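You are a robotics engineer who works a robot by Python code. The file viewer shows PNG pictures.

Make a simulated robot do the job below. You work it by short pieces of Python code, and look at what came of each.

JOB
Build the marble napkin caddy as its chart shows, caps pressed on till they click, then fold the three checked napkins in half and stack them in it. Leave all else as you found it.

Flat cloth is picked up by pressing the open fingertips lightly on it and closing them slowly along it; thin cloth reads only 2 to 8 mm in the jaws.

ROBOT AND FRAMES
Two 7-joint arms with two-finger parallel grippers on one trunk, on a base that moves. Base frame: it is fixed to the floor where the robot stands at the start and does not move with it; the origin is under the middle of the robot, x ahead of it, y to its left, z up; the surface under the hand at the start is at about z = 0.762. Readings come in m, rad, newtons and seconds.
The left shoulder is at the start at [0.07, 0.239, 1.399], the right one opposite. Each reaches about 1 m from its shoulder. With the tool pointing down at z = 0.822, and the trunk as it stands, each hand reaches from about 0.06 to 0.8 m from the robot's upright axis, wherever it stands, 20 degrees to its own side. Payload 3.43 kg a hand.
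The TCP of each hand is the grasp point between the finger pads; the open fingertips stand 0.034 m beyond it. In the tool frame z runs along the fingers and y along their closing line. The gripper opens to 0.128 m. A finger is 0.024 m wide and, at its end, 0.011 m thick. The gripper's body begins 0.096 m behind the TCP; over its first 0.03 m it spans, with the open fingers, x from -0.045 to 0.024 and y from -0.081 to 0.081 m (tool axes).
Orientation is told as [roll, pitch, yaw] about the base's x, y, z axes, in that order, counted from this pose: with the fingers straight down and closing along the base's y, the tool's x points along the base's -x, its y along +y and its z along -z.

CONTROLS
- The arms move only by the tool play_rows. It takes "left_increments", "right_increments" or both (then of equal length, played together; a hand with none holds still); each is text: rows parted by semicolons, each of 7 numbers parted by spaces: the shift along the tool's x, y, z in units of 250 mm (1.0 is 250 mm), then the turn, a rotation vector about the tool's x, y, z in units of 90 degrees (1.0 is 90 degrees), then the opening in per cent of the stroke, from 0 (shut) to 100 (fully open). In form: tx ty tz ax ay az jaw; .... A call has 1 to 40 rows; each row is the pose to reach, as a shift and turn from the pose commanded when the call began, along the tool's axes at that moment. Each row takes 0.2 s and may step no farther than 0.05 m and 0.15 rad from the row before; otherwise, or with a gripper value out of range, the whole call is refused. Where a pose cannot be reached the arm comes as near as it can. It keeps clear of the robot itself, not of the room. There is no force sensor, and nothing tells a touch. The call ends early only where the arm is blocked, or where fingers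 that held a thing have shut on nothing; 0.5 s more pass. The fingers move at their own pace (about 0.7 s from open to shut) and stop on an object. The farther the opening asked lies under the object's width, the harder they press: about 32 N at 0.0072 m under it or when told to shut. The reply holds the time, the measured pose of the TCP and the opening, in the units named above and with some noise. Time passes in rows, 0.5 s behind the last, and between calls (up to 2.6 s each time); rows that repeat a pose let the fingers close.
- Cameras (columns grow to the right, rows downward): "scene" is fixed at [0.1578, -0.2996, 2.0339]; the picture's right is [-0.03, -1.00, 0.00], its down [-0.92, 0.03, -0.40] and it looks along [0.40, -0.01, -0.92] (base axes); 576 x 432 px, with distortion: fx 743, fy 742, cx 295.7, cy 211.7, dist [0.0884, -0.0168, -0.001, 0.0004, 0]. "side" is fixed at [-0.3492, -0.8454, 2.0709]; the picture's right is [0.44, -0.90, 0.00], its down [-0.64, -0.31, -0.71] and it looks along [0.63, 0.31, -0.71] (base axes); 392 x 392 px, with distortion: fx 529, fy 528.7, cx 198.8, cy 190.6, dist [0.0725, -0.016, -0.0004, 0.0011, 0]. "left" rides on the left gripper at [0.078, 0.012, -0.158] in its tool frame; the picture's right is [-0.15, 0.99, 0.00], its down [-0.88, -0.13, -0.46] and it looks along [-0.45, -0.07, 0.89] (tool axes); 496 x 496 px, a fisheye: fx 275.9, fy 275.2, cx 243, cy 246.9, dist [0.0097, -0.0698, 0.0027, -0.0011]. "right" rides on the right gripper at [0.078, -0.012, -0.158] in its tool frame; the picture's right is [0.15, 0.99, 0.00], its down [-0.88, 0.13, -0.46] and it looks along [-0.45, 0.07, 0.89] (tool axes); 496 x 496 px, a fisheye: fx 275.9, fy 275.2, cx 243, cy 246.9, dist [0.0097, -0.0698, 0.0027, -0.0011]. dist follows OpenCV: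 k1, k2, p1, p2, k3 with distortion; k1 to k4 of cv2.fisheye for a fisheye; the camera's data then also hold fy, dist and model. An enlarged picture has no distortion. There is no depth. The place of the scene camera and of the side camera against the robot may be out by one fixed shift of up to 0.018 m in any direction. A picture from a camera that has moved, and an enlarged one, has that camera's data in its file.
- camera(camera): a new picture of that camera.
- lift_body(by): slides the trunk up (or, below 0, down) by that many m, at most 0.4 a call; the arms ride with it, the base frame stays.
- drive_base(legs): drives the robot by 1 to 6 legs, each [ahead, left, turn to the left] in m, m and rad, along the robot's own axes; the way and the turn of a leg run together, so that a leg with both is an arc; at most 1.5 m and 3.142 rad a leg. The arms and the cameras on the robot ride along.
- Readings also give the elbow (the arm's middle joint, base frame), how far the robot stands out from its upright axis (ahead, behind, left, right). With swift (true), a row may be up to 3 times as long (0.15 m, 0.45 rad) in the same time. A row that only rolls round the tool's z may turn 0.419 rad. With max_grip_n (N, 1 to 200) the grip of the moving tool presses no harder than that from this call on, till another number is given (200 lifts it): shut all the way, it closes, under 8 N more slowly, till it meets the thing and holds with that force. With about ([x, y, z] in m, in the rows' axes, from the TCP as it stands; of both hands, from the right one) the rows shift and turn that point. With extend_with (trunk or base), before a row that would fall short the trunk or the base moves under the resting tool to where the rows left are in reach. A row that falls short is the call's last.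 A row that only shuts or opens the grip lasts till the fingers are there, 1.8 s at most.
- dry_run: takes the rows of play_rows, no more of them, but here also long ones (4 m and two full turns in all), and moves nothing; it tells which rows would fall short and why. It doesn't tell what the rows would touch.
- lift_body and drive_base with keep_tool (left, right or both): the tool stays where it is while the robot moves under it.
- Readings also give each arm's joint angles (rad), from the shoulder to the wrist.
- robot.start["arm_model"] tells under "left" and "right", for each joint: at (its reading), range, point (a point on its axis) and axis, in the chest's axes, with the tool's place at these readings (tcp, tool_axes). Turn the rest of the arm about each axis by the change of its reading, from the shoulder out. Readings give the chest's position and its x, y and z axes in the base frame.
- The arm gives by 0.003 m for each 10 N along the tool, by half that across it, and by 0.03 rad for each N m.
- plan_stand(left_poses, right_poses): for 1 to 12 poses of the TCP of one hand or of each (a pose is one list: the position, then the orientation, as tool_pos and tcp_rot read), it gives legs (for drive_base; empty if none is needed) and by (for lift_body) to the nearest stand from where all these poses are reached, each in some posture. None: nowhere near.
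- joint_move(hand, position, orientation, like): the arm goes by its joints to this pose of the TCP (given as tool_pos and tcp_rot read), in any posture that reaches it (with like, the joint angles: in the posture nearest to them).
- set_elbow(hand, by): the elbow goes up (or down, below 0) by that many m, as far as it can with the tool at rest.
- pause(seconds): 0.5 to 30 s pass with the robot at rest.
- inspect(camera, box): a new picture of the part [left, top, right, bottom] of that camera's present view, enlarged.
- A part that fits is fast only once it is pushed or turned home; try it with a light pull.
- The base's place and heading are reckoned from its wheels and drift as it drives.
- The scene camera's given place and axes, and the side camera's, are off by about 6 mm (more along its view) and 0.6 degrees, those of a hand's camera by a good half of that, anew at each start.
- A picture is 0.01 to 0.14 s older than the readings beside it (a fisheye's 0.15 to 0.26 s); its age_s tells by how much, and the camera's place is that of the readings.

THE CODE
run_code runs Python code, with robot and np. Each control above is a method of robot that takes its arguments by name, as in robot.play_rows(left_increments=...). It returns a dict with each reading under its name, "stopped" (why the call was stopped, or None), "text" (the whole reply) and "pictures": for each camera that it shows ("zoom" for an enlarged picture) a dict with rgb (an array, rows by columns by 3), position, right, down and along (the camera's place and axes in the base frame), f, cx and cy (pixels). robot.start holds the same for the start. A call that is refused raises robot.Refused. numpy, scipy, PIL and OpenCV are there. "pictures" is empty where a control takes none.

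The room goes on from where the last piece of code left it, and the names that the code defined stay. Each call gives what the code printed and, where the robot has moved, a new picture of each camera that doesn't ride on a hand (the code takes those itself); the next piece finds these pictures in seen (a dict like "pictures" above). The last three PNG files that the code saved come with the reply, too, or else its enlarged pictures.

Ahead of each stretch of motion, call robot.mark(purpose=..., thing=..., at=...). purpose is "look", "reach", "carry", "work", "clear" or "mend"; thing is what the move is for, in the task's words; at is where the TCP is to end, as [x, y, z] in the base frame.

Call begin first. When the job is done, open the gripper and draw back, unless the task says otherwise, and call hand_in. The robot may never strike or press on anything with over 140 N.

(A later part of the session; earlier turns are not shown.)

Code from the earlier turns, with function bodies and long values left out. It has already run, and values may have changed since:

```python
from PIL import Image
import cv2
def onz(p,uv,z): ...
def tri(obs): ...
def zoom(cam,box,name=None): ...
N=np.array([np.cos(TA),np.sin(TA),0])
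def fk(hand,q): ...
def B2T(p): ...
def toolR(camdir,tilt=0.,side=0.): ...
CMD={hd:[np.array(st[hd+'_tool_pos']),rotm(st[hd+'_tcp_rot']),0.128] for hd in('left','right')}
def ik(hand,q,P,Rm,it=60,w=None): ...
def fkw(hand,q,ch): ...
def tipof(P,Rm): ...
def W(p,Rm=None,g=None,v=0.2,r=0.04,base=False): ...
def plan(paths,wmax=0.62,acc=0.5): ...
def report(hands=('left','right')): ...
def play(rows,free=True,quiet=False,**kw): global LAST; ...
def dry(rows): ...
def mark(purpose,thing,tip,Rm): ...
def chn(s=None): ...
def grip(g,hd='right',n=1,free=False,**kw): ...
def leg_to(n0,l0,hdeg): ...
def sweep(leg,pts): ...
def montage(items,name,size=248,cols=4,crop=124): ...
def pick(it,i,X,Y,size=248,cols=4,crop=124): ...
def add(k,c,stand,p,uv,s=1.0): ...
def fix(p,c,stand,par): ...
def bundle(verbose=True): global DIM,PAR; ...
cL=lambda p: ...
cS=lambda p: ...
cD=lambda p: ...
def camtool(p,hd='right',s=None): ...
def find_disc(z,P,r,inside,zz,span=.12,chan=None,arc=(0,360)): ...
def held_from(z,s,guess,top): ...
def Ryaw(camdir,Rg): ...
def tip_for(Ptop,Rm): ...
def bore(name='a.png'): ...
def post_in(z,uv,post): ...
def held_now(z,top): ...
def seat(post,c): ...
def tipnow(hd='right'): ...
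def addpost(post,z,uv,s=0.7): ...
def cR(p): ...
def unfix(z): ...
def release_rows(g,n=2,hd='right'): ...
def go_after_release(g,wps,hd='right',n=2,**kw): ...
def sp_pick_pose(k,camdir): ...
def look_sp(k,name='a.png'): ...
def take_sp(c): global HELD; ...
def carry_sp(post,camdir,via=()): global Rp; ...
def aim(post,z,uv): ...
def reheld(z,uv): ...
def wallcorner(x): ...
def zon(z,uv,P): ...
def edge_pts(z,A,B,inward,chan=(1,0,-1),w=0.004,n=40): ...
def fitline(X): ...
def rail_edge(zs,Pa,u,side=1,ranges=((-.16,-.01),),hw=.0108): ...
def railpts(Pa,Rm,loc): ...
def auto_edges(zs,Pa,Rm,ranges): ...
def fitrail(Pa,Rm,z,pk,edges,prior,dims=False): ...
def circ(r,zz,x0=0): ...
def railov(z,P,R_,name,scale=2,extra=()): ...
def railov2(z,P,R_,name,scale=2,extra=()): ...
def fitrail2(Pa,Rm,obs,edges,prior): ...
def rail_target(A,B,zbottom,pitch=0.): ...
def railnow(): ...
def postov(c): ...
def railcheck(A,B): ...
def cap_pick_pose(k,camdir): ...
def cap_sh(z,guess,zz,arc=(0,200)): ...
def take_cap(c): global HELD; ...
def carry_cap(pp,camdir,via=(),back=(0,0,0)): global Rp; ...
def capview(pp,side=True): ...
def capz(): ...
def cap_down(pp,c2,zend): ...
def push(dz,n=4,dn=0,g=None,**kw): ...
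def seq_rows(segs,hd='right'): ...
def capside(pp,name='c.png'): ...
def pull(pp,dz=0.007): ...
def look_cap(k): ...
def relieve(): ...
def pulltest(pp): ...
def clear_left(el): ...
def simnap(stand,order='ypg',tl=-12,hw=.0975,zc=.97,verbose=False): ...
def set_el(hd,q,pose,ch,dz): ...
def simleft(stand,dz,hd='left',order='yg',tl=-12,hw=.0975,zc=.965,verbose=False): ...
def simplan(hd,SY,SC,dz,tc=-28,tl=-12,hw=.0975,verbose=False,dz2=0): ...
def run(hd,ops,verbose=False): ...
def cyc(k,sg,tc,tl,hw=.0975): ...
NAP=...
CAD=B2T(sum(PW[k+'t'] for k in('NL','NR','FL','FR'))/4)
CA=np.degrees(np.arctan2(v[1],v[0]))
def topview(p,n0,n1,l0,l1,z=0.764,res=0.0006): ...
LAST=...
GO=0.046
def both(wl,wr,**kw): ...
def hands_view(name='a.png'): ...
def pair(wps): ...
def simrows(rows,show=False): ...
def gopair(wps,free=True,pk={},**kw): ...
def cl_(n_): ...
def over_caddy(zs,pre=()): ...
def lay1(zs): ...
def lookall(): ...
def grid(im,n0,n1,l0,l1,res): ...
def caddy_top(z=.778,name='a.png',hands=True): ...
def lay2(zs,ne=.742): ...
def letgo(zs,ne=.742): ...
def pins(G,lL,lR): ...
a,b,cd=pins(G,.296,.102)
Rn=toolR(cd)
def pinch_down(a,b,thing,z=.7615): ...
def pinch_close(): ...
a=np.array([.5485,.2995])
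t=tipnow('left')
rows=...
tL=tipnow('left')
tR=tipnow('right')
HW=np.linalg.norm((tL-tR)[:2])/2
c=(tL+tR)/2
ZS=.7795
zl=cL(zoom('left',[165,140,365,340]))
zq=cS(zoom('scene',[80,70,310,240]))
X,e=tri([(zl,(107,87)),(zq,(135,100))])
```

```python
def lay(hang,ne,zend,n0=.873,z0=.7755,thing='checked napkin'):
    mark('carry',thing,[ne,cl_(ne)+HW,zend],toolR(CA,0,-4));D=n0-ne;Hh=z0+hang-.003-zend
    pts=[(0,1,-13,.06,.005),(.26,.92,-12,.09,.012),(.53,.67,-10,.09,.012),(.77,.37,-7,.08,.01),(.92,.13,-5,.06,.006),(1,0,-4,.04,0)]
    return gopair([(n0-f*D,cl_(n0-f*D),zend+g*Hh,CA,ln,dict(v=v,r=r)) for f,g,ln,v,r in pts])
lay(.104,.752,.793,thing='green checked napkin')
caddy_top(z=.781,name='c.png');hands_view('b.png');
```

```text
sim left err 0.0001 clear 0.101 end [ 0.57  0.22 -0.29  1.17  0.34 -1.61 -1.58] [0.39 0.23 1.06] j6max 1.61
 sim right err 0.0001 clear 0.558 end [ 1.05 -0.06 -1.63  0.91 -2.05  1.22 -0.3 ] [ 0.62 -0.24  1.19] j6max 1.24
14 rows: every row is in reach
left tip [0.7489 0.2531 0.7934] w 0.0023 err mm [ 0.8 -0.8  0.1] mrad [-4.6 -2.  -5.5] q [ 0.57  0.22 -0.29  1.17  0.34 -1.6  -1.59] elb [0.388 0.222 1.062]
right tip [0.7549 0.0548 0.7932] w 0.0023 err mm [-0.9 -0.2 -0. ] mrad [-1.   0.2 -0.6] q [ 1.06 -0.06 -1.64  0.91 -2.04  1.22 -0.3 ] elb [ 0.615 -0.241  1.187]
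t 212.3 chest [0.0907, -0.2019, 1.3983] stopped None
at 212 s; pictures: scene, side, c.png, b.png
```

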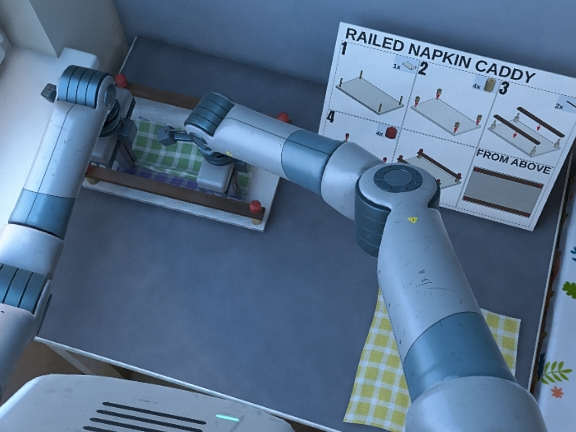

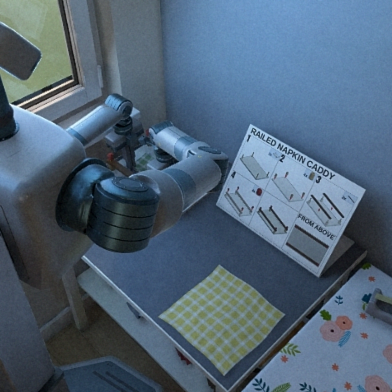

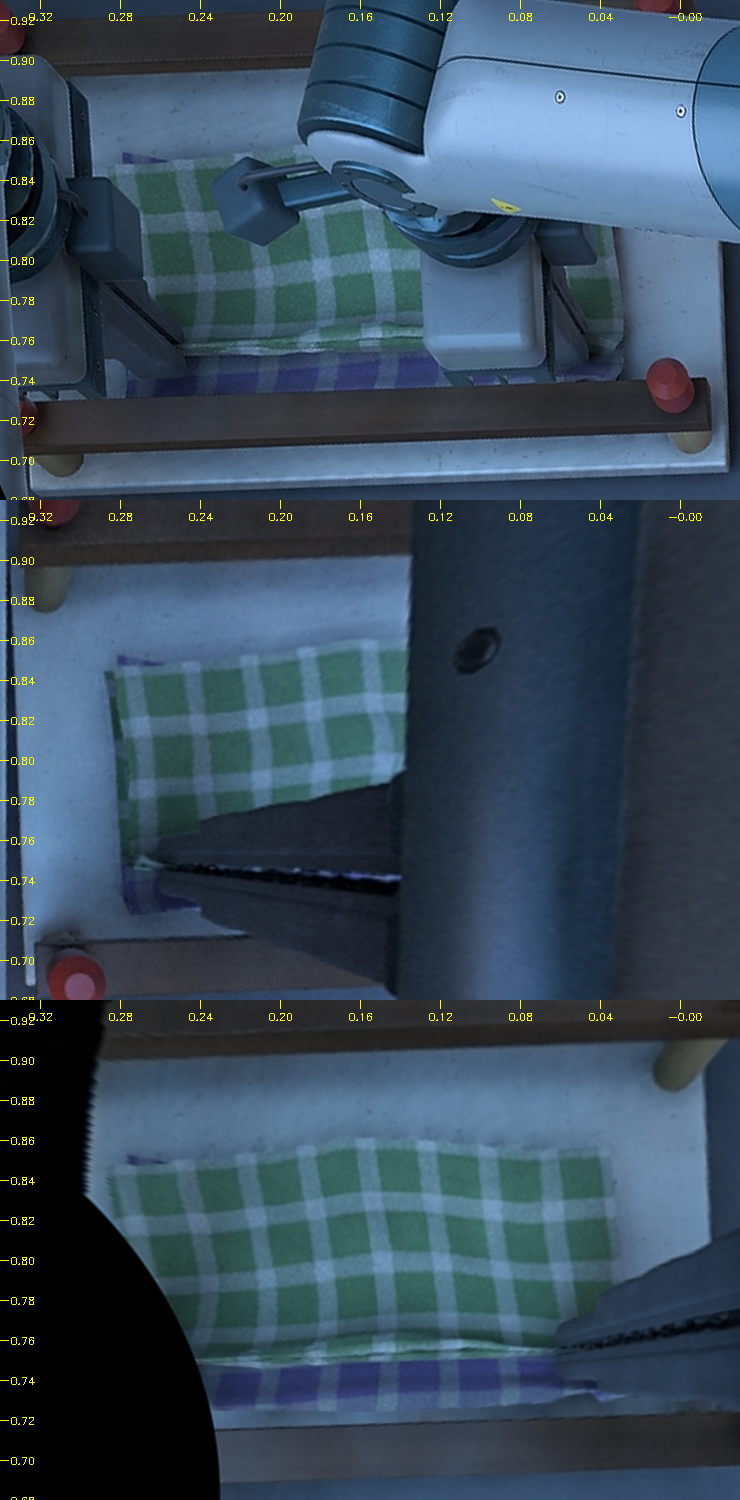

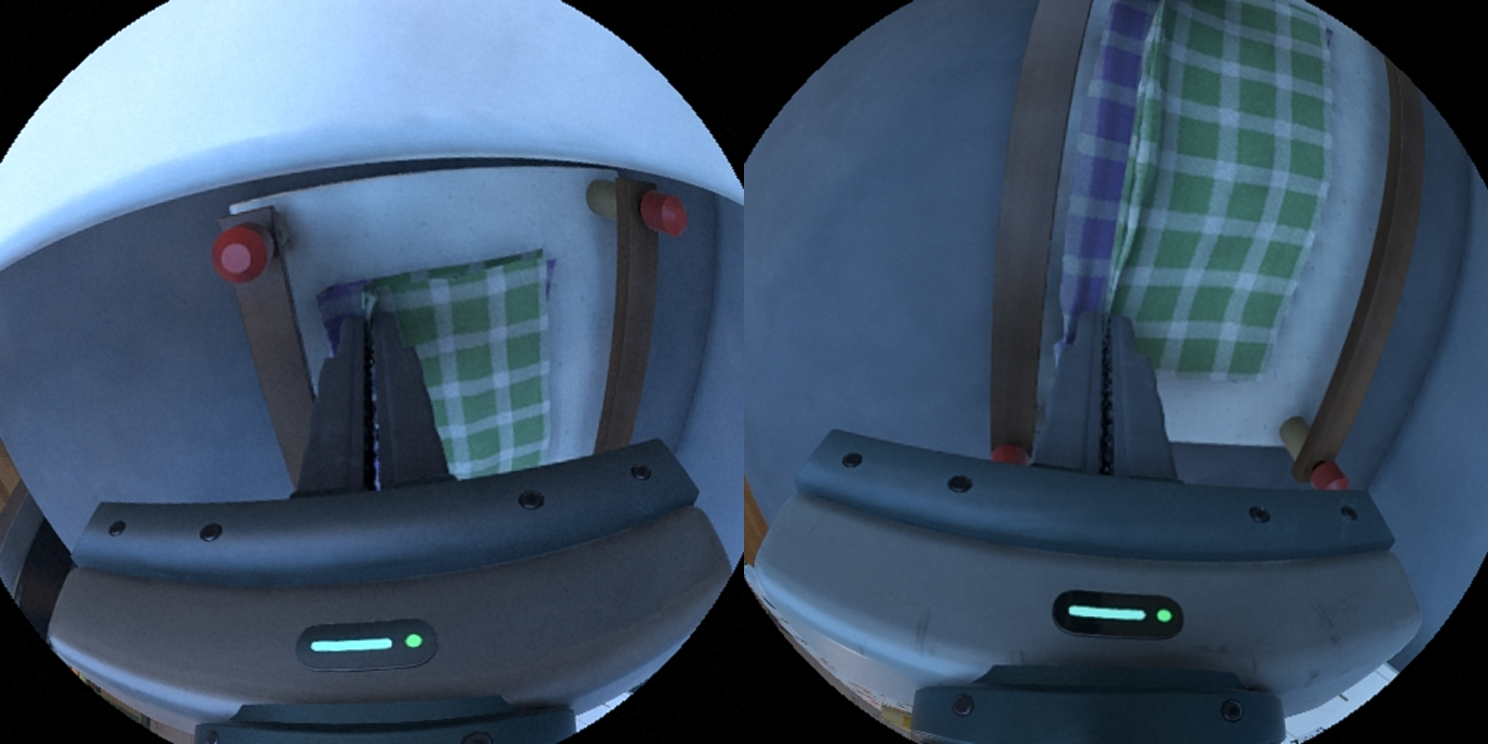

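```python
def letgo(ne,z,thing):
    mark('clear',thing,[ne-.008,cl_(ne)+HW,.868],toolR(CA,0,-14))
    keep={hd:list(CMD[hd]) for hd in CMD}
    r1=plan(pair([(ne,cl_(ne),z-.001,CA,-15,dict(v=.04))]))
    for hd in CMD:
        P,Rc,_=r1[hd][-1];r1[hd]+=[(P+N*.003,Rc,.022),(P+N*.007,Rc,.022),(P+N*.0075+[0,0,.001],Rc,.022)];CMD[hd]=list(r1[hd][-1])
    rows=plan(pair([(ne+.002,cl_(ne),z+.03,CA,-15,dict(v=.05,r=0)),(ne-.008,cl_(ne),.868,CA,-14,dict(v=.12,g=.03))]))
    for hd in CMD:CMD[hd]=keep[hd];rows[hd]=r1[hd]+rows[hd]
    simrows(rows)
    if dry(rows):return play(rows)
letgo(.752,.793,'green checked napkin')
caddy_top(z=.782,name='c.png');hands_view('b.png');
```

```text
sim left err 0.0001 clear 0.077 end [ 0.47  0.27 -0.24  1.54  0.35 -1.69 -1.52] [0.35 0.24 1.04] j6max 1.69
 sim right err 0.0001 clear 0.561 end [ 1.15  0.03 -1.69  1.29 -2.2   1.34  0.01] [ 0.65 -0.27  1.22] j6max 1.34
14 rows: every row is in reach
left tip [0.7402 0.2526 0.8678] w 0.0294 err mm [ 0.5 -0.9 -0.1] mrad [ 0.4 -0.4 -4.6] q [ 0.47  0.27 -0.24  1.54  0.35 -1.68 -1.53] elb [0.345 0.238 1.043]
right tip [0.7476 0.0548 0.8683] w 0.029 err mm [-0.9 -0.6  0.3] mrad [-1.  -1.4  0.3] q [ 1.14  0.03 -1.67  1.3  -2.22  1.35  0.  ] elb [ 0.642 -0.276  1.216]
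t 215.6 chest [0.0903, -0.2019, 1.3987] stopped None
at 216 s; pictures: scene, side, c.png, b.png
```

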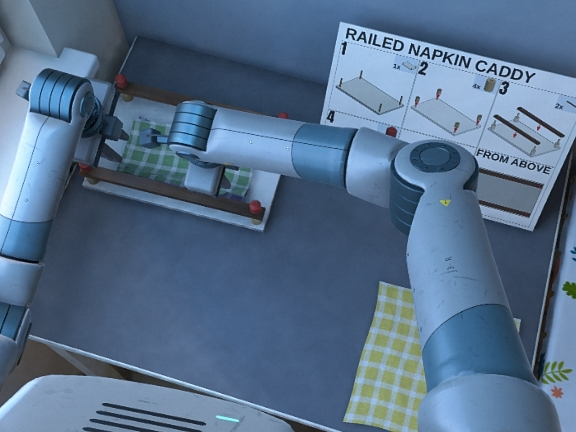

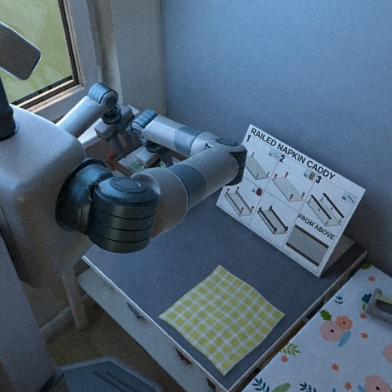

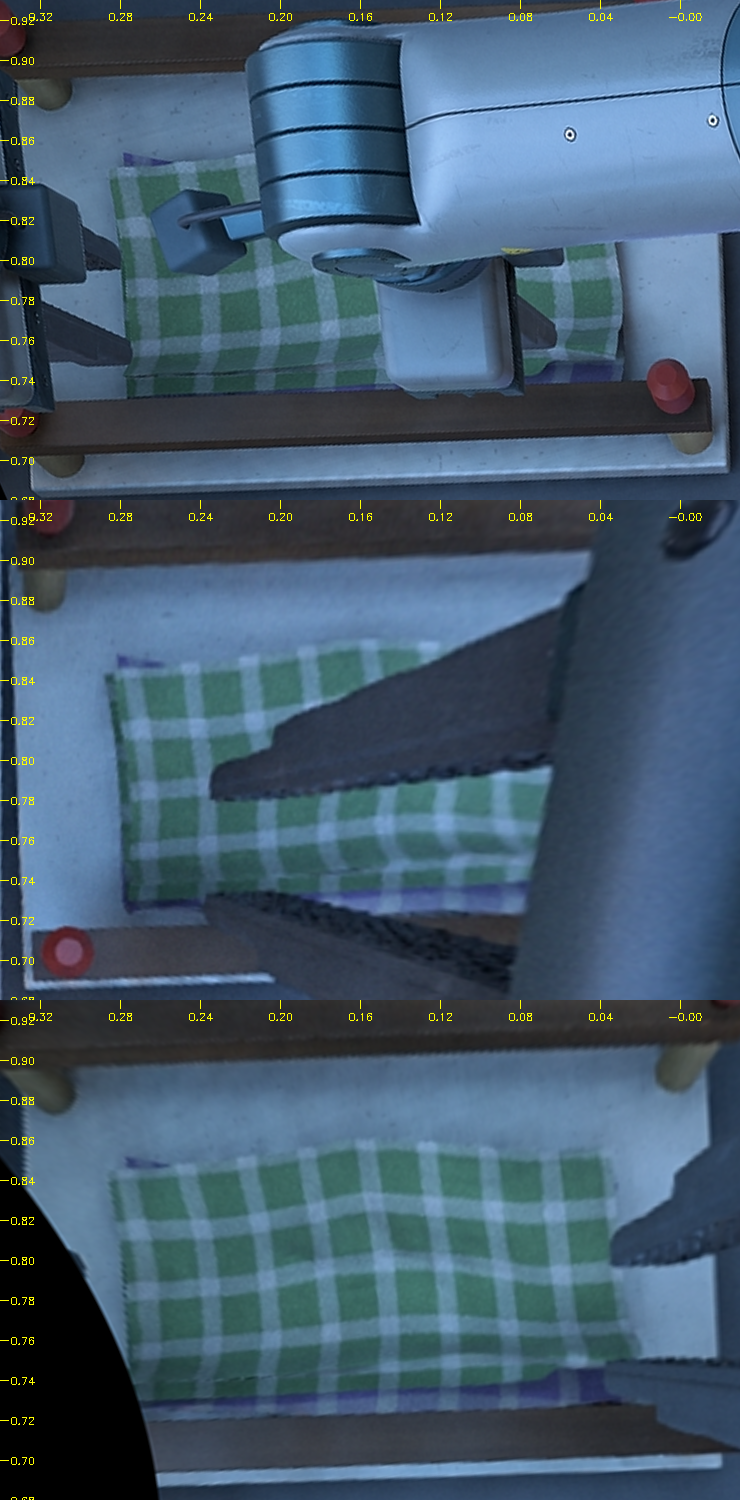

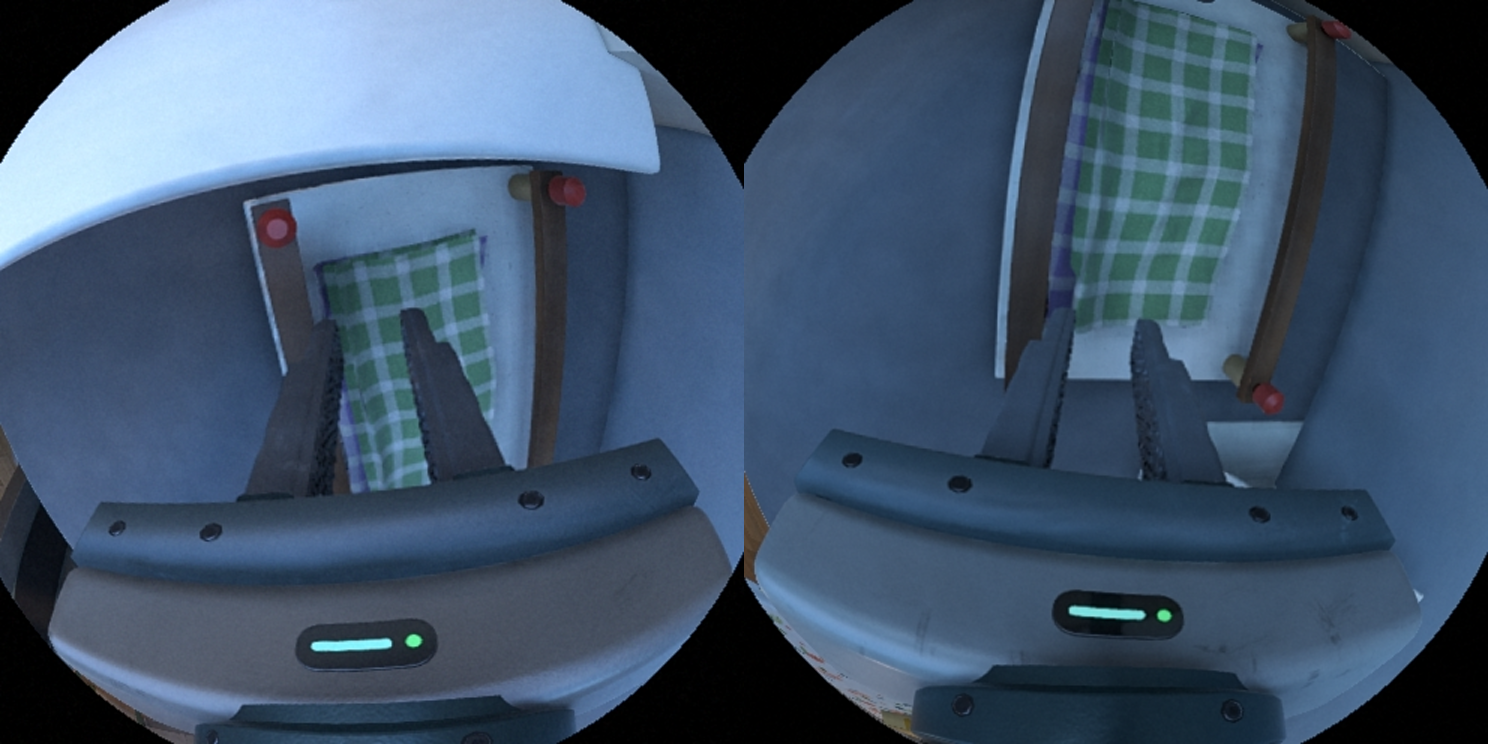

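```python
print(NAP['y'],HW,GO,CAD,CA)
report()
```

```text
[array([ 0.314 , -0.3741,  0.7656]), array([ 0.2387, -0.6113,  0.7654]), array([ 0.4762, -0.6923,  0.7657]), array([ 0.553 , -0.4544,  0.7654])] 0.09875015361934082 0.046 [0.803  0.1557 0.8378] 92.03504197792756
left tip [0.7402 0.2526 0.8678] w 0.0294 err mm [ 0.5 -0.9 -0.1] mrad [ 0.4 -0.4 -4.6] q [ 0.47  0.27 -0.24  1.54  0.35 -1.68 -1.53] elb [0.345 0.238 1.043]
right tip [0.7476 0.0548 0.8683] w 0.029 err mm [-0.9 -0.6  0.3] mrad [-1.  -1.4  0.3] q [ 1.14  0.03 -1.67  1.3  -2.22  1.35  0.  ] elb [ 0.642 -0.276  1.216]
t 215.6 chest [0.0903, -0.2019, 1.3987] stopped None
at 216 s; pictures: none, as the robot has not moved
```

```python
ps=robot.camera(camera='scene')['pictures']['scene']
Image.fromarray(cv2.resize(ps['rgb'],None,fx=2,fy=2,interpolation=cv2.INTER_CUBIC)).save('a.png')
zoom('scene',[80,70,310,240],'b.png')
hands_view('c.png')
```

```text
at 216 s; pictures: a.png, b.png, c.png
```

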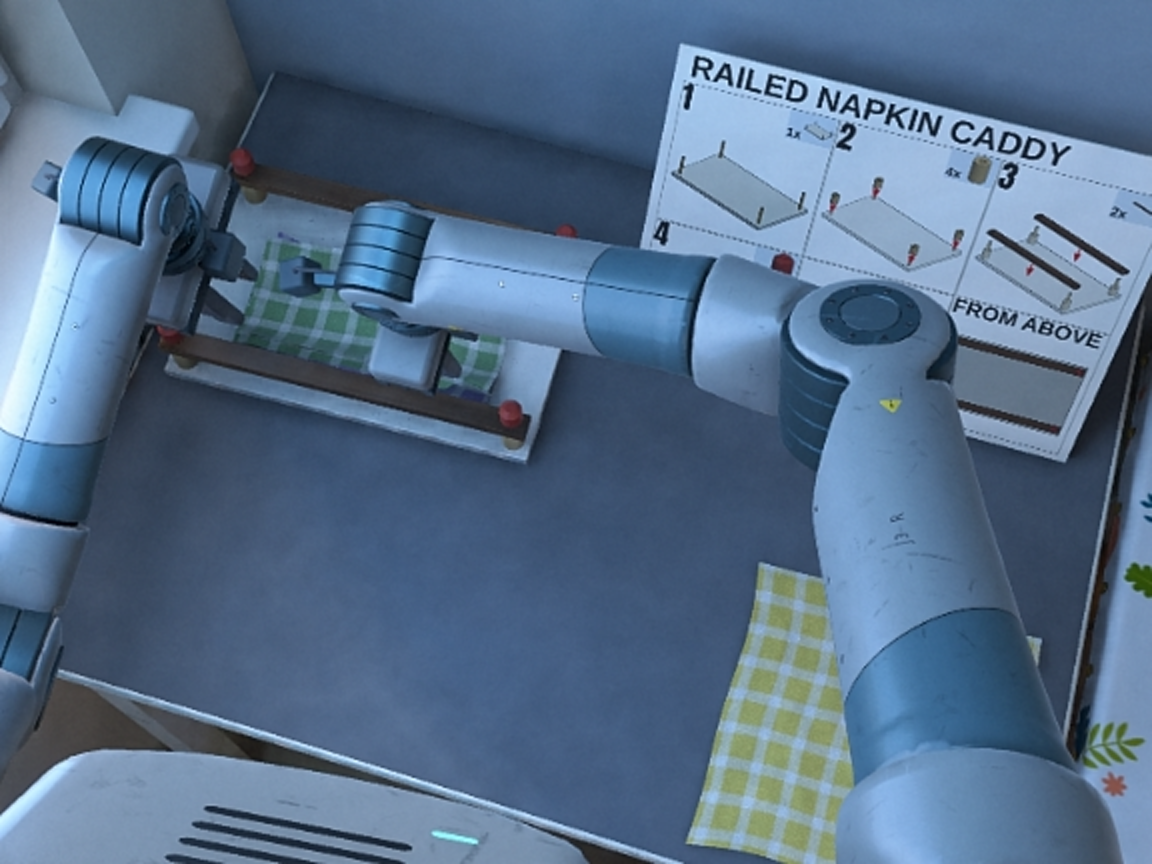

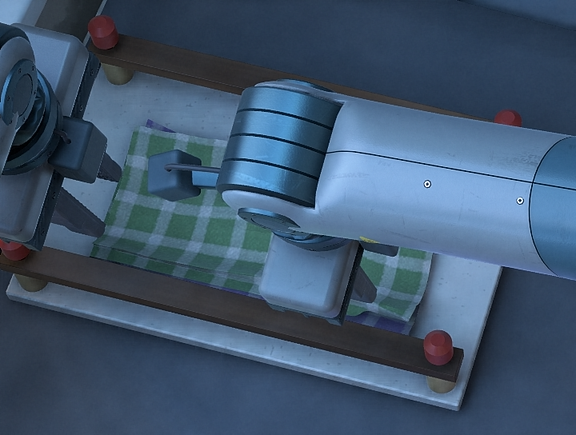

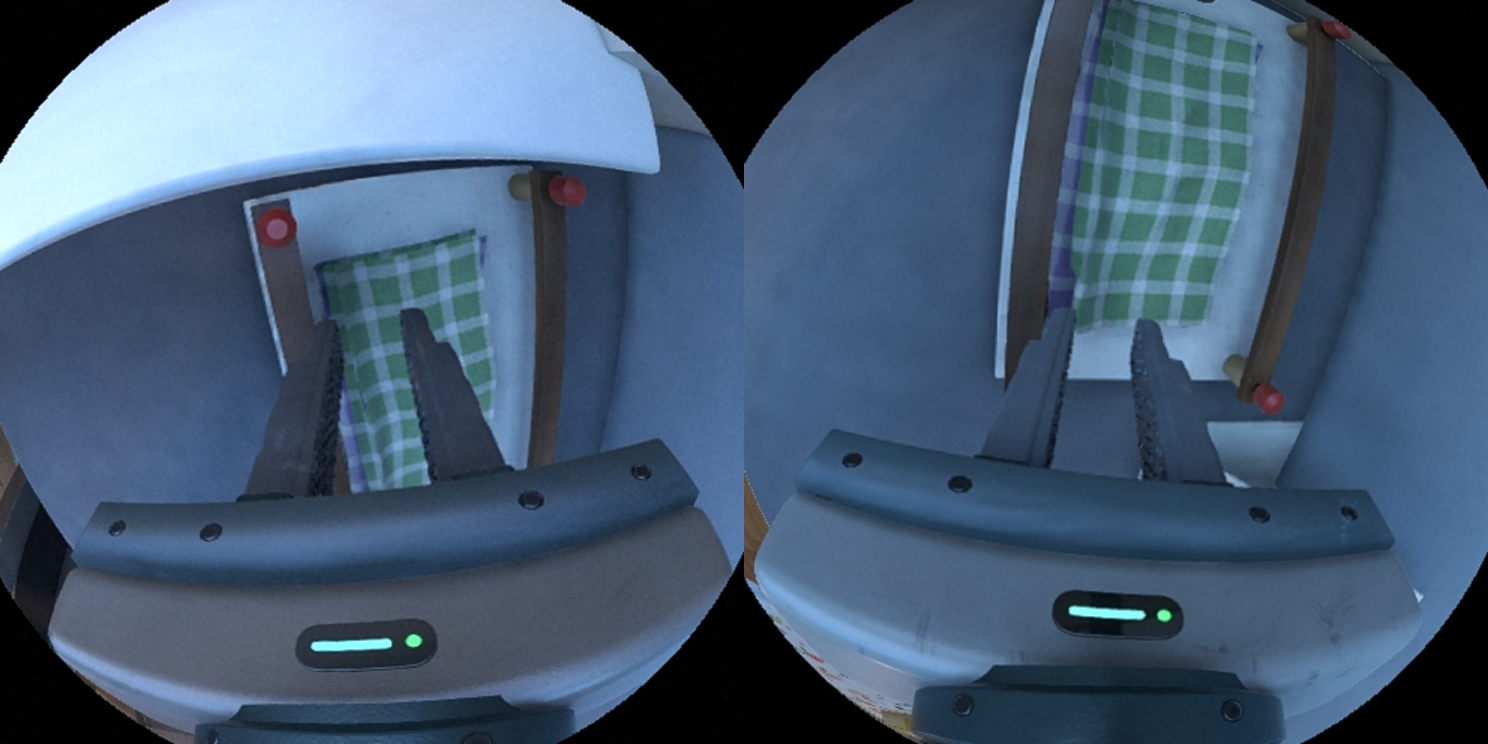

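```python
G=B2T(np.array(NAP['y']));print(G)
a,b,cd=pins(G,-0.278,-0.472);print(a,b,cd)
HW_old=HW
HWy=np.linalg.norm(a-b)/2;c=(a+b)/2;print(HWy,c)
Rn=toolR(cd)
wps=[(.66,.06,.875,91.5,-10,dict(v=.2,r=.06,hw=HW,g=.04)),(c[0]+.012,c[1]+.07,.835,cd,-2,dict(v=.22,r=.05,hw=HWy,g=GO)),(c[0],c[1],.795,cd,0,dict(v=.12,r=.012,hw=HWy,g=GO)),(c[0],c[1],.775,cd,0,dict(v=.06,hw=HWy,g=GO))]
rows=plan(pair(wps));simrows(rows);dry(rows)
for hd in rows:
    print(hd);print(np.array([B2T(tipof(P,Rm)) for P,Rm,g in rows[hd]]).round(3))
```

```text
[[ 0.4187 -0.2514  0.7656]
 [ 0.4247 -0.5003  0.7654]
 [ 0.6756 -0.4996  0.7657]
 [ 0.6708 -0.2495  0.7654]]
[ 0.5454 -0.278 ] [ 0.5496 -0.472 ] 91.2378752060403
0.09702264303699978 [ 0.5475 -0.375 ]
 sim left err 0.0001 clear 0.076 end [ 0.21 -0.33 -0.94  1.38 -0.01 -1.77 -0.79] [ 0.3  -0.05  1.01] j6max 1.99
 sim right err 0.0001 clear 0.609 end [ 0.88  1.18 -1.91  2.05 -2.4   0.92 -0.15] [ 0.49 -0.72  1.27] j6max 1.46
19 rows: every row is in reach
left
[[ 0.733  0.247  0.868]
 [ 0.715  0.226  0.87 ]
 [ 0.69   0.197  0.872]
 [ 0.668  0.166  0.873]
 [ 0.65   0.129  0.871]
 [ 0.637  0.089  0.867]
 [ 0.626  0.048  0.863]
 [ 0.615  0.007  0.858]
 [ 0.604 -0.034  0.854]
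 [ 0.593 -0.075  0.85 ]
 [ 0.582 -0.116  0.845]
 [ 0.571 -0.156  0.841]
 [ 0.561 -0.194  0.835]
 [ 0.555 -0.218  0.827]
 [ 0.551 -0.238  0.817]
 [ 0.548 -0.258  0.806]
 [ 0.545 -0.274  0.794]
 [ 0.545 -0.277  0.783]
 [ 0.545 -0.277  0.775]]
right
[[ 0.742  0.049  0.869]
 [ 0.723  0.028  0.87 ]
 [ 0.697 -0.001  0.872]
 [ 0.675 -0.032  0.873]
 [ 0.657 -0.069  0.871]
 [ 0.644 -0.109  0.867]
 [ 0.633 -0.149  0.863]
 [ 0.621 -0.189  0.858]
 [ 0.61  -0.23   0.854]
 [ 0.599 -0.27   0.849]
 [ 0.588 -0.311  0.845]
 [ 0.576 -0.351  0.84 ]
 [ 0.566 -0.388  0.834]
 [ 0.561 -0.412  0.827]
 [ 0.557 -0.432  0.817]
 [ 0.554 -0.452  0.806]
 [ 0.551 -0.468  0.794]
 [ 0.55  -0.471  0.783]
 [ 0.55  -0.471  0.775]]
at 216 s; pictures: scene, side
```

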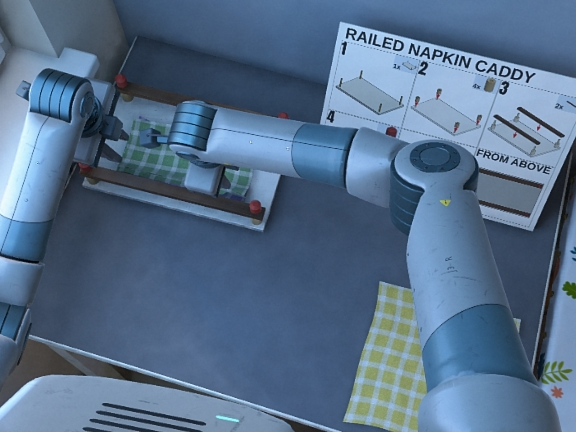

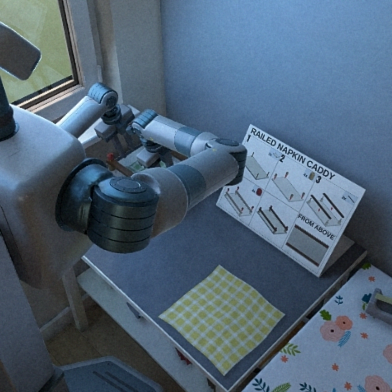

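```python
mark('reach','yellow checked napkin',[*a,.775],Rn)
gopair(wps);HW=HWy
pl,pr=hands_view('a.png')
box=(.38,.72,-.55,-.20);res=.0006
Image.fromarray(np.hstack([grid(topview(p,*box,z=.7655,res=res),*box,res) for p in(pl,pr)])).save('b.png')
```

```text
sim left err 0.0001 clear 0.076 end [ 0.21 -0.33 -0.94  1.38 -0.01 -1.77 -0.79] [ 0.3  -0.05  1.01] j6max 1.99
 sim right err 0.0001 clear 0.609 end [ 0.88  1.18 -1.91  2.05 -2.4   0.92 -0.15] [ 0.49 -0.72  1.27] j6max 1.46
19 rows: every row is in reach
left tip [ 0.5437 -0.2773  0.7753] w 0.0455 err mm [-1.1 -0.3  0.2] mrad [ 3.4 -0.3 -1.8] q [ 0.66 -0.16 -1.54  1.39  0.66 -1.58 -0.24] elb [0.434 0.044 1.071]
right tip [ 0.551  -0.4715  0.7748] w 0.0452 err mm [ 0.5 -0.1  0.1] mrad [-2.9 -3.5  3.1] q [ 0.88  1.17 -1.9   2.06 -2.41  0.94 -0.14] elb [ 0.495 -0.721  1.266]
t 222.1 chest [0.0879, -0.2065, 1.399] stopped None
at 222 s; pictures: scene, side, a.png, b.png
```

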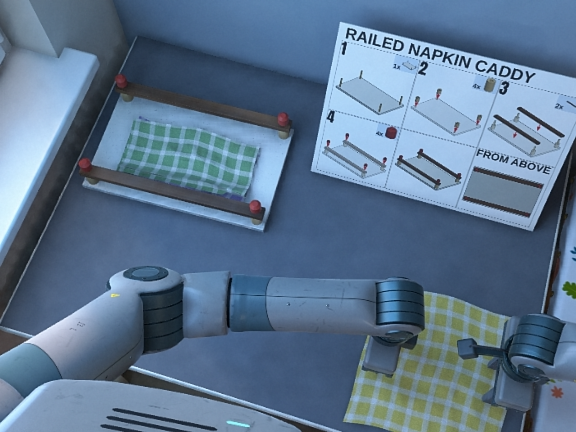

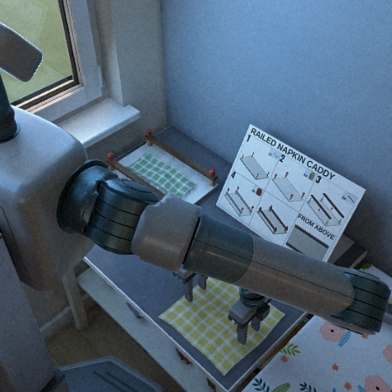

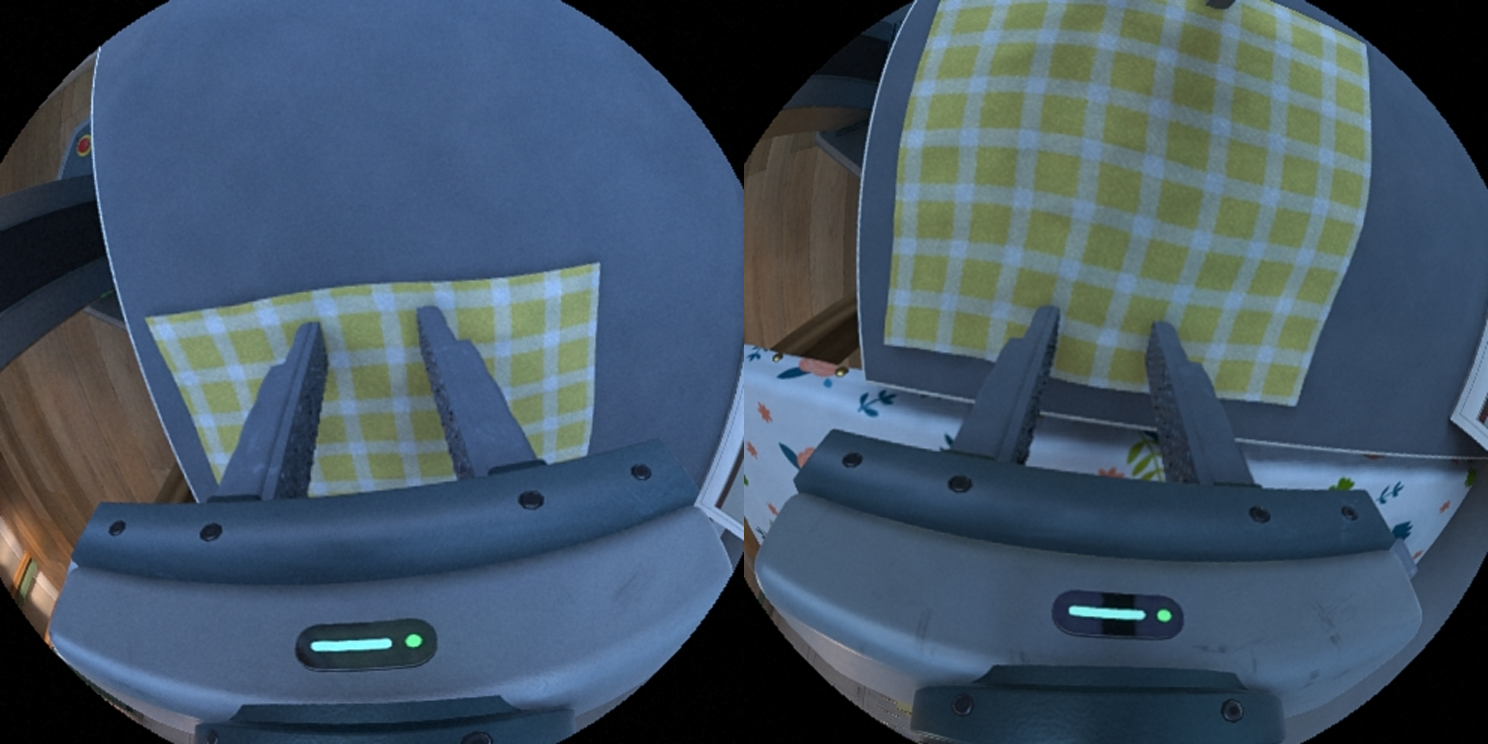

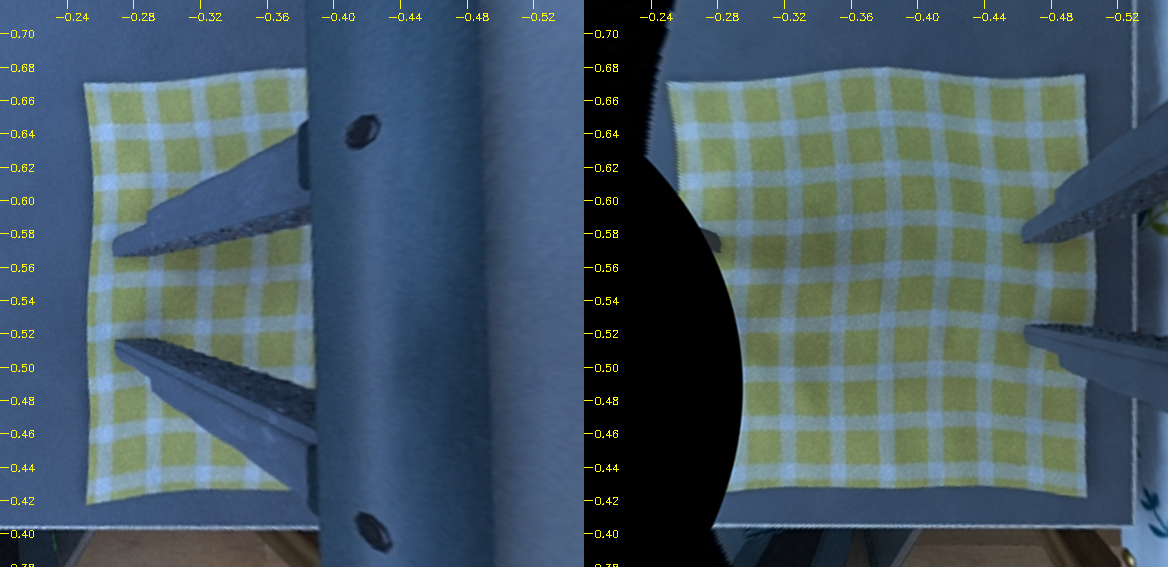

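```python
a=np.array([.5490,-.278]);b=np.array([.5497,-.472]);c=(a+b)/2;HW=np.linalg.norm(a-b)/2
pinch_down(a,b,'yellow checked napkin',z=.7603)
r=play({hd:[(CMD[hd][0],CMD[hd][1],g) for g in(.040,.034,.028,.022,.016,.010,0.0)] for hd in('left','right')},free=False)
pl,pr=hands_view('a.png')
box=(.38,.72,-.55,-.20);res=.0006
Image.fromarray(np.hstack([grid(topview(p,*box,z=.7655,res=res),*box,res) for p in(pl,pr)])).save('b.png')
```

```text
3 rows: every row is in reach
left tip [ 0.5474 -0.2785  0.7635] w 0.0452 err mm [-2.6 -0.6  3.4] mrad [-0.6 -0.4 -6. ] q [ 0.66 -0.17 -1.54  1.34  0.65 -1.54 -0.27] elb [0.433 0.04  1.071]
right tip [ 0.5498 -0.472   0.763 ] w 0.0452 err mm [ 0.6 -0.3  2.8] mrad [ 4.1 -3.3 -1.1] q [ 0.86  1.16 -1.89  2.02 -2.41  0.9  -0.14] elb [ 0.495 -0.719  1.26 ]
t 223.3 chest [0.0863, -0.2051, 1.3993] stopped None
left tip [ 0.5488 -0.2792  0.7637] w 0.003 err mm [-1.4 -1.4  3.6] mrad [ 0.5 -4.4 -8. ] q [ 0.66 -0.17 -1.54  1.34  0.65 -1.54 -0.26] elb [0.433 0.04  1.071]
right tip [ 0.5502 -0.4713  0.7631] w 0.002 err mm [1.1 0.4 2.9] mrad [ 4.  -0.3  2.9] q [ 0.86  1.16 -1.89  2.02 -2.41  0.91 -0.15] elb [ 0.496 -0.719  1.26 ]
t 229.8 chest [0.087, -0.2058, 1.399] stopped None
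at 230 s; pictures: scene, side, a.png, b.png
```

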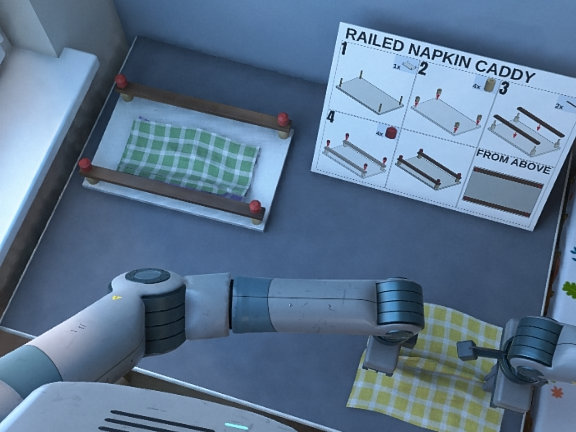

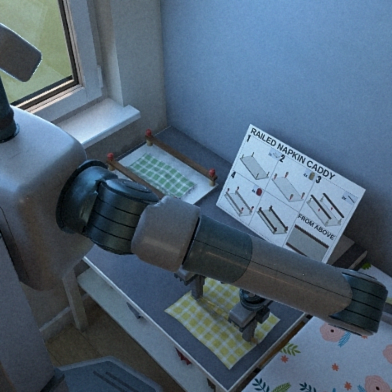

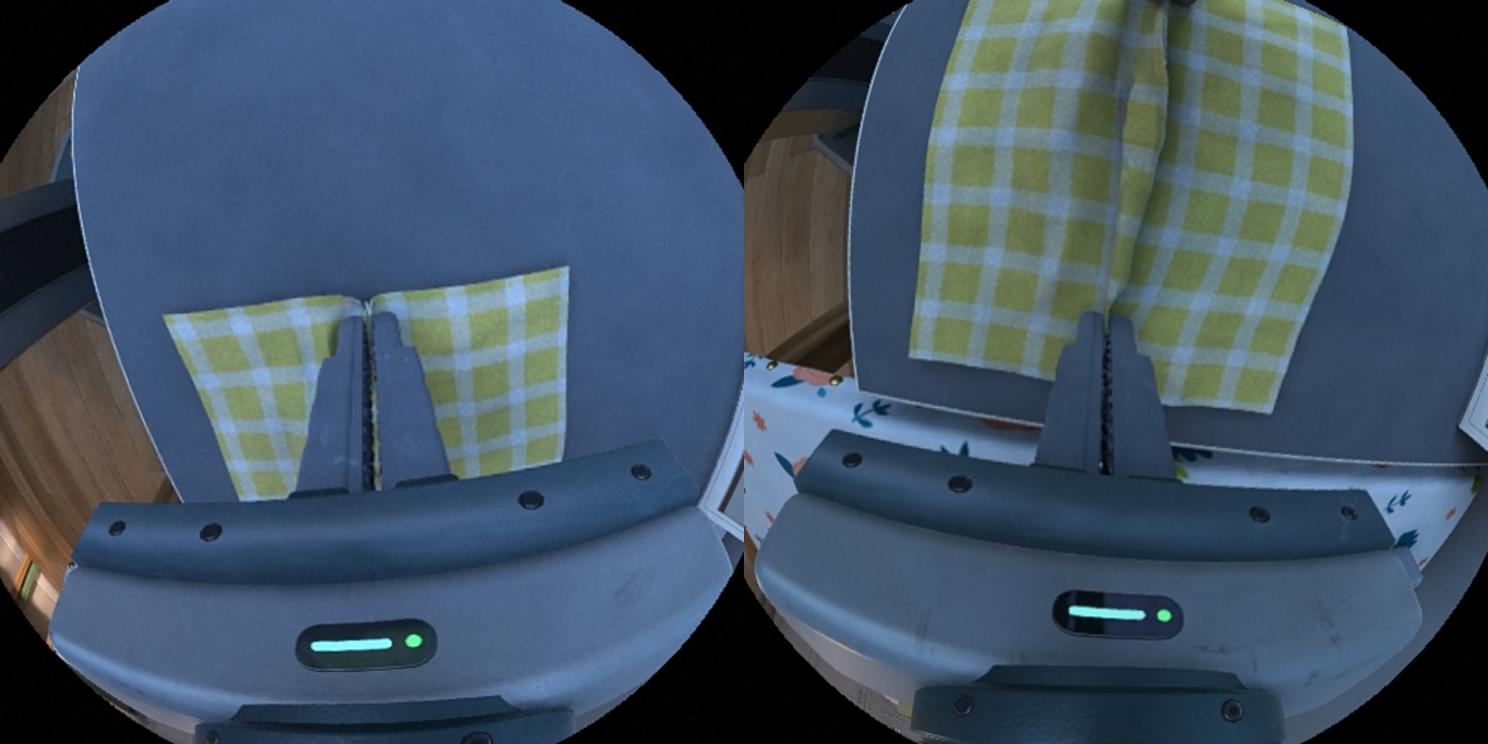

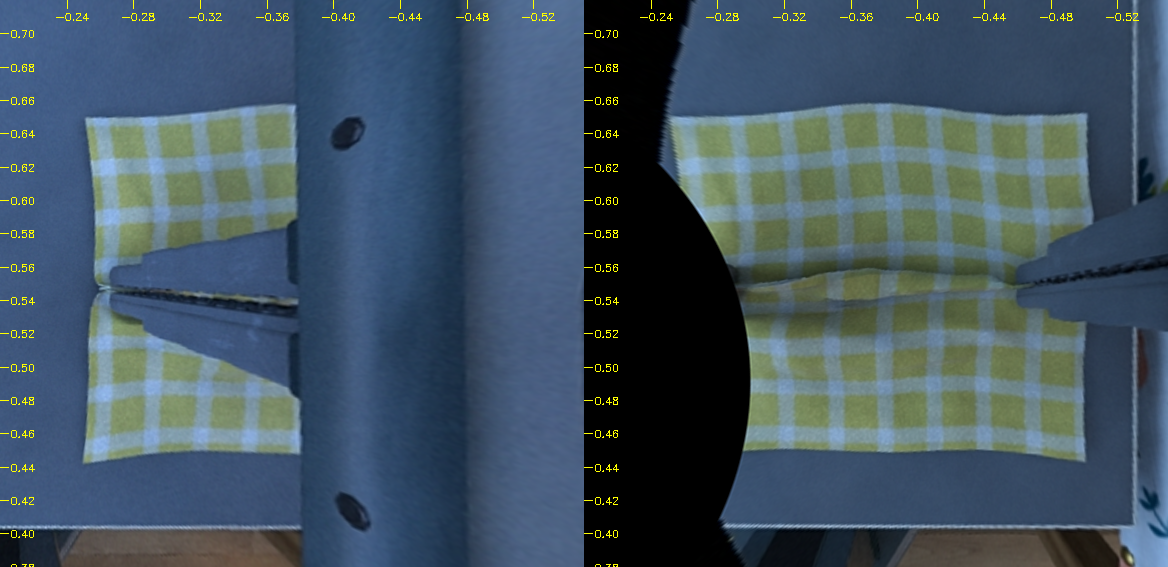

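```python
caddy_top(.783,'a.png',hands=False)
ZS=.7835
pre=[(c[0],c[1],.80,cd,0,dict(v=.08,r=.02)),(c[0]+.02,c[1]+.015,.893,90.5,-8,dict(v=.1,r=.04)),(.635,-.06,.915,91,-16,dict(v=.2,r=.06))]
wps=pre+[(.668,cl_(.668)-.005,.955,CA,-22,dict(v=.18,r=.05)),(.765,cl_(.765),.955,CA,-19,dict(v=.15,r=.03)),(.845,cl_(.845),ZS+.128,CA,-14,dict(v=.12,r=.02)),(.878,cl_(.878),ZS+.124,CA,-13,dict(v=.06))]
rows=plan(pair(wps));simrows(rows);dry(rows)
print(np.array([B2T(tipof(P,Rm)) for P,Rm,g in rows['right']]).round(3))
```

```text
sim left err 0.0 clear -0.043 end [ 1.13  0.42 -1.26  0.95  1.11 -1.21 -1.25] [0.48 0.31 1.24] j6max 1.8
 sim right err 0.0 clear 0.566 end [ 1.21 -0.12 -1.51  0.7  -2.08  1.25 -0.48] [ 0.63 -0.21  1.25] j6max 1.66
32 rows: every row is in reach
[[ 0.55  -0.472  0.769]
 [ 0.55  -0.472  0.785]
 [ 0.552 -0.471  0.801]
 [ 0.555 -0.469  0.819]
 [ 0.559 -0.466  0.838]
 [ 0.562 -0.463  0.857]
 [ 0.567 -0.456  0.875]
 [ 0.572 -0.442  0.889]
 [ 0.58  -0.41   0.896]
 [ 0.588 -0.372  0.899]
 [ 0.597 -0.334  0.902]
 [ 0.605 -0.296  0.905]
 [ 0.614 -0.258  0.908]
 [ 0.622 -0.22   0.91 ]
 [ 0.63  -0.182  0.914]
 [ 0.638 -0.146  0.918]
 [ 0.644 -0.111  0.924]
 [ 0.65  -0.077  0.93 ]
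 [ 0.655 -0.043  0.937]
 [ 0.661 -0.009  0.944]
 [ 0.67   0.024  0.95 ]
 [ 0.691  0.046  0.954]
 [ 0.719  0.053  0.955]
 [ 0.748  0.056  0.955]
 [ 0.773  0.057  0.95 ]
 [ 0.794  0.058  0.941]
 [ 0.814  0.059  0.93 ]
 [ 0.834  0.06   0.919]
 [ 0.85   0.06   0.913]
 [ 0.862  0.061  0.91 ]
 [ 0.873  0.061  0.908]
 [ 0.881  0.062  0.907]]
at 230 s; pictures: scene, side, a.png
```

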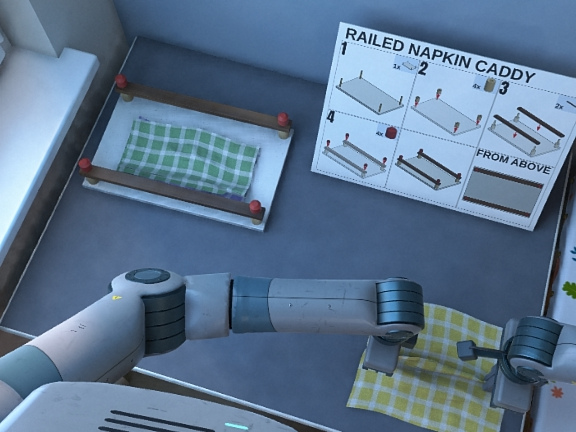

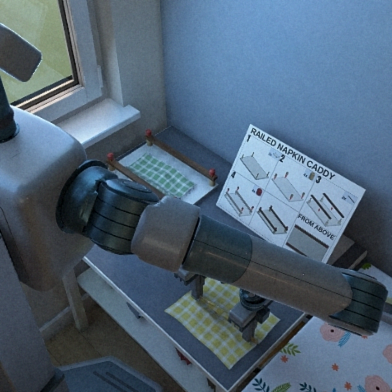

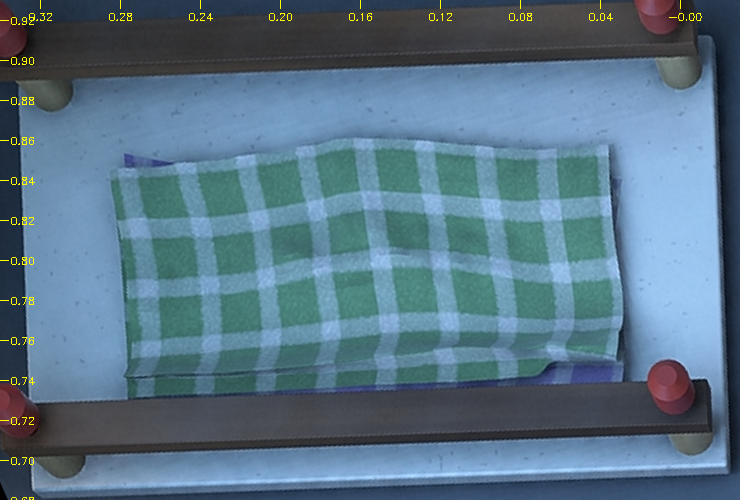

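```python
def elpath(rows,hd='left',q=None):
    ch=chn();rs=rows[hd];q0=np.array(LAST[hd+'_joint angles']);P0,Rm0=fkw(hd,q0,ch);dP=P0-CMD[hd][0];els=[];qs=[];q=q0 if q is None else q
    for P,Rm,g in rs:
        q,e=ik(hd,q,ch[1].T@(P+dP-ch[0]),ch[1].T@Rm,20);els.append(B2T(ch[0]+ch[1]@fk(hd,q)[2][3]));qs.append(q)
    return np.array(els),np.array(qs)
els,qs=elpath(rows)
tips=np.array([B2T(tipof(P,Rm)) for P,Rm,g in rows['left']])
print(np.c_[tips,els].round(3)[::2])
tail=[(.845,cl_(.845),ZS+.128,CA,-14,dict(v=.12,r=.02)),(.878,cl_(.878),ZS+.124,CA,-13,dict(v=.06))]
for nm,mid in dict(
  deep=[(c[0]+.025,c[1]+.01,.893,90.5,-8,dict(v=.1,r=.04)),(.71,-.2,.965,91,-16,dict(v=.2,r=.06)),(.775,.02,.98,CA,-17,dict(v=.2,r=.06)),(.80,cl_(.80)-.002,.965,CA,-16,dict(v=.15,r=.03))],
  deep2=[(c[0]+.025,c[1]+.01,.893,90.5,-8,dict(v=.1,r=.04)),(.73,-.2,.965,91,-10,dict(v=.2,r=.06)),(.80,.02,.98,CA,-12,dict(v=.2,r=.06)),(.82,cl_(.82)-.002,.965,CA,-13,dict(v=.15,r=.03))],
  ).items():
    rw=plan(pair(pre[:1]+mid+tail));print(nm);simrows(rw);dry(rw)
    els,qs=elpath(rw);tips=np.array([B2T(tipof(P,Rm)) for P,Rm,g in rw['left']]);print(np.c_[tips,els].round(3)[8::2])
```

```text
[[ 0.55  -0.278  0.769  0.435  0.04   1.073]
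 [ 0.55  -0.277  0.8    0.443  0.045  1.08 ]
 [ 0.557 -0.272  0.838  0.454  0.055  1.088]
 [ 0.566 -0.262  0.875  0.465  0.066  1.099]
 [ 0.58  -0.216  0.896  0.471  0.11   1.106]
 [ 0.596 -0.14   0.902  0.463  0.184  1.114]
 [ 0.613 -0.064  0.907  0.445  0.254  1.129]
 [ 0.629  0.012  0.914  0.418  0.319  1.151]
 [ 0.641  0.083  0.924  0.385  0.371  1.176]
 [ 0.652  0.151  0.937  0.35   0.414  1.203]
 [ 0.665  0.218  0.95   0.317  0.445  1.23 ]
 [ 0.714  0.247  0.955  0.34   0.438  1.238]
 [ 0.768  0.251  0.95   0.383  0.411  1.236]
 [ 0.809  0.253  0.93   0.421  0.38   1.232]
 [ 0.845  0.254  0.913  0.456  0.344  1.231]
 [ 0.868  0.255  0.908  0.477  0.32   1.234]]
deep
 sim left err 0.0 clear 0.022 end [ 1.09  0.41 -1.18  0.95  1.05 -1.25 -1.27] [0.48 0.31 1.23] j6max 1.79
 sim right err 0.0 clear 0.568 end [ 1.23 -0.12 -1.57  0.7  -2.03  1.23 -0.47] [ 0.64 -0.21  1.26] j6max 1.48
30 rows: every row is in reach
[[ 0.601 -0.236  0.907  0.483  0.089  1.117]
 [ 0.648 -0.178  0.932  0.495  0.14   1.137]
 [ 0.693 -0.119  0.956  0.499  0.19   1.159]
 [ 0.725 -0.049  0.969  0.489  0.244  1.177]
 [ 0.747  0.027  0.974  0.47   0.295  1.192]
 [ 0.767  0.102  0.977  0.448  0.337  1.208]
 [ 0.781  0.162  0.975  0.431  0.362  1.219]
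 [ 0.792  0.219  0.968  0.417  0.38   1.227]
 [ 0.816  0.252  0.944  0.426  0.37   1.225]
 [ 0.845  0.254  0.914  0.453  0.339  1.219]
 [ 0.868  0.255  0.908  0.474  0.316  1.223]]
deep2
 sim left err 0.0 clear 0.043 end [ 1.08  0.41 -1.14  0.95  1.02 -1.26 -1.28] [0.48 0.3  1.22] j6max 1.79
 sim right err 0.0 clear 0.57 end [ 1.24 -0.12 -1.6   0.7  -1.99  1.22 -0.47] [ 0.64 -0.21  1.26] j6max 1.43
30 rows: every row is in reach
[[ 0.601 -0.239  0.905  0.483  0.084  1.118]
 [ 0.652 -0.185  0.929  0.498  0.129  1.14 ]
 [ 0.702 -0.131  0.952  0.509  0.168  1.165]
 [ 0.74  -0.065  0.967  0.507  0.214  1.183]
 [ 0.764  0.009  0.972  0.492  0.262  1.196]
 [ 0.787  0.083  0.977  0.476  0.303  1.21 ]
 [ 0.801  0.147  0.976  0.46   0.331  1.219]
 [ 0.811  0.204  0.97   0.446  0.352  1.226]
 [ 0.824  0.25   0.951  0.44   0.358  1.225]
 [ 0.846  0.254  0.915  0.452  0.336  1.213]
 [ 0.868  0.255  0.908  0.473  0.313  1.218]]
at 230 s; pictures: scene, side
```

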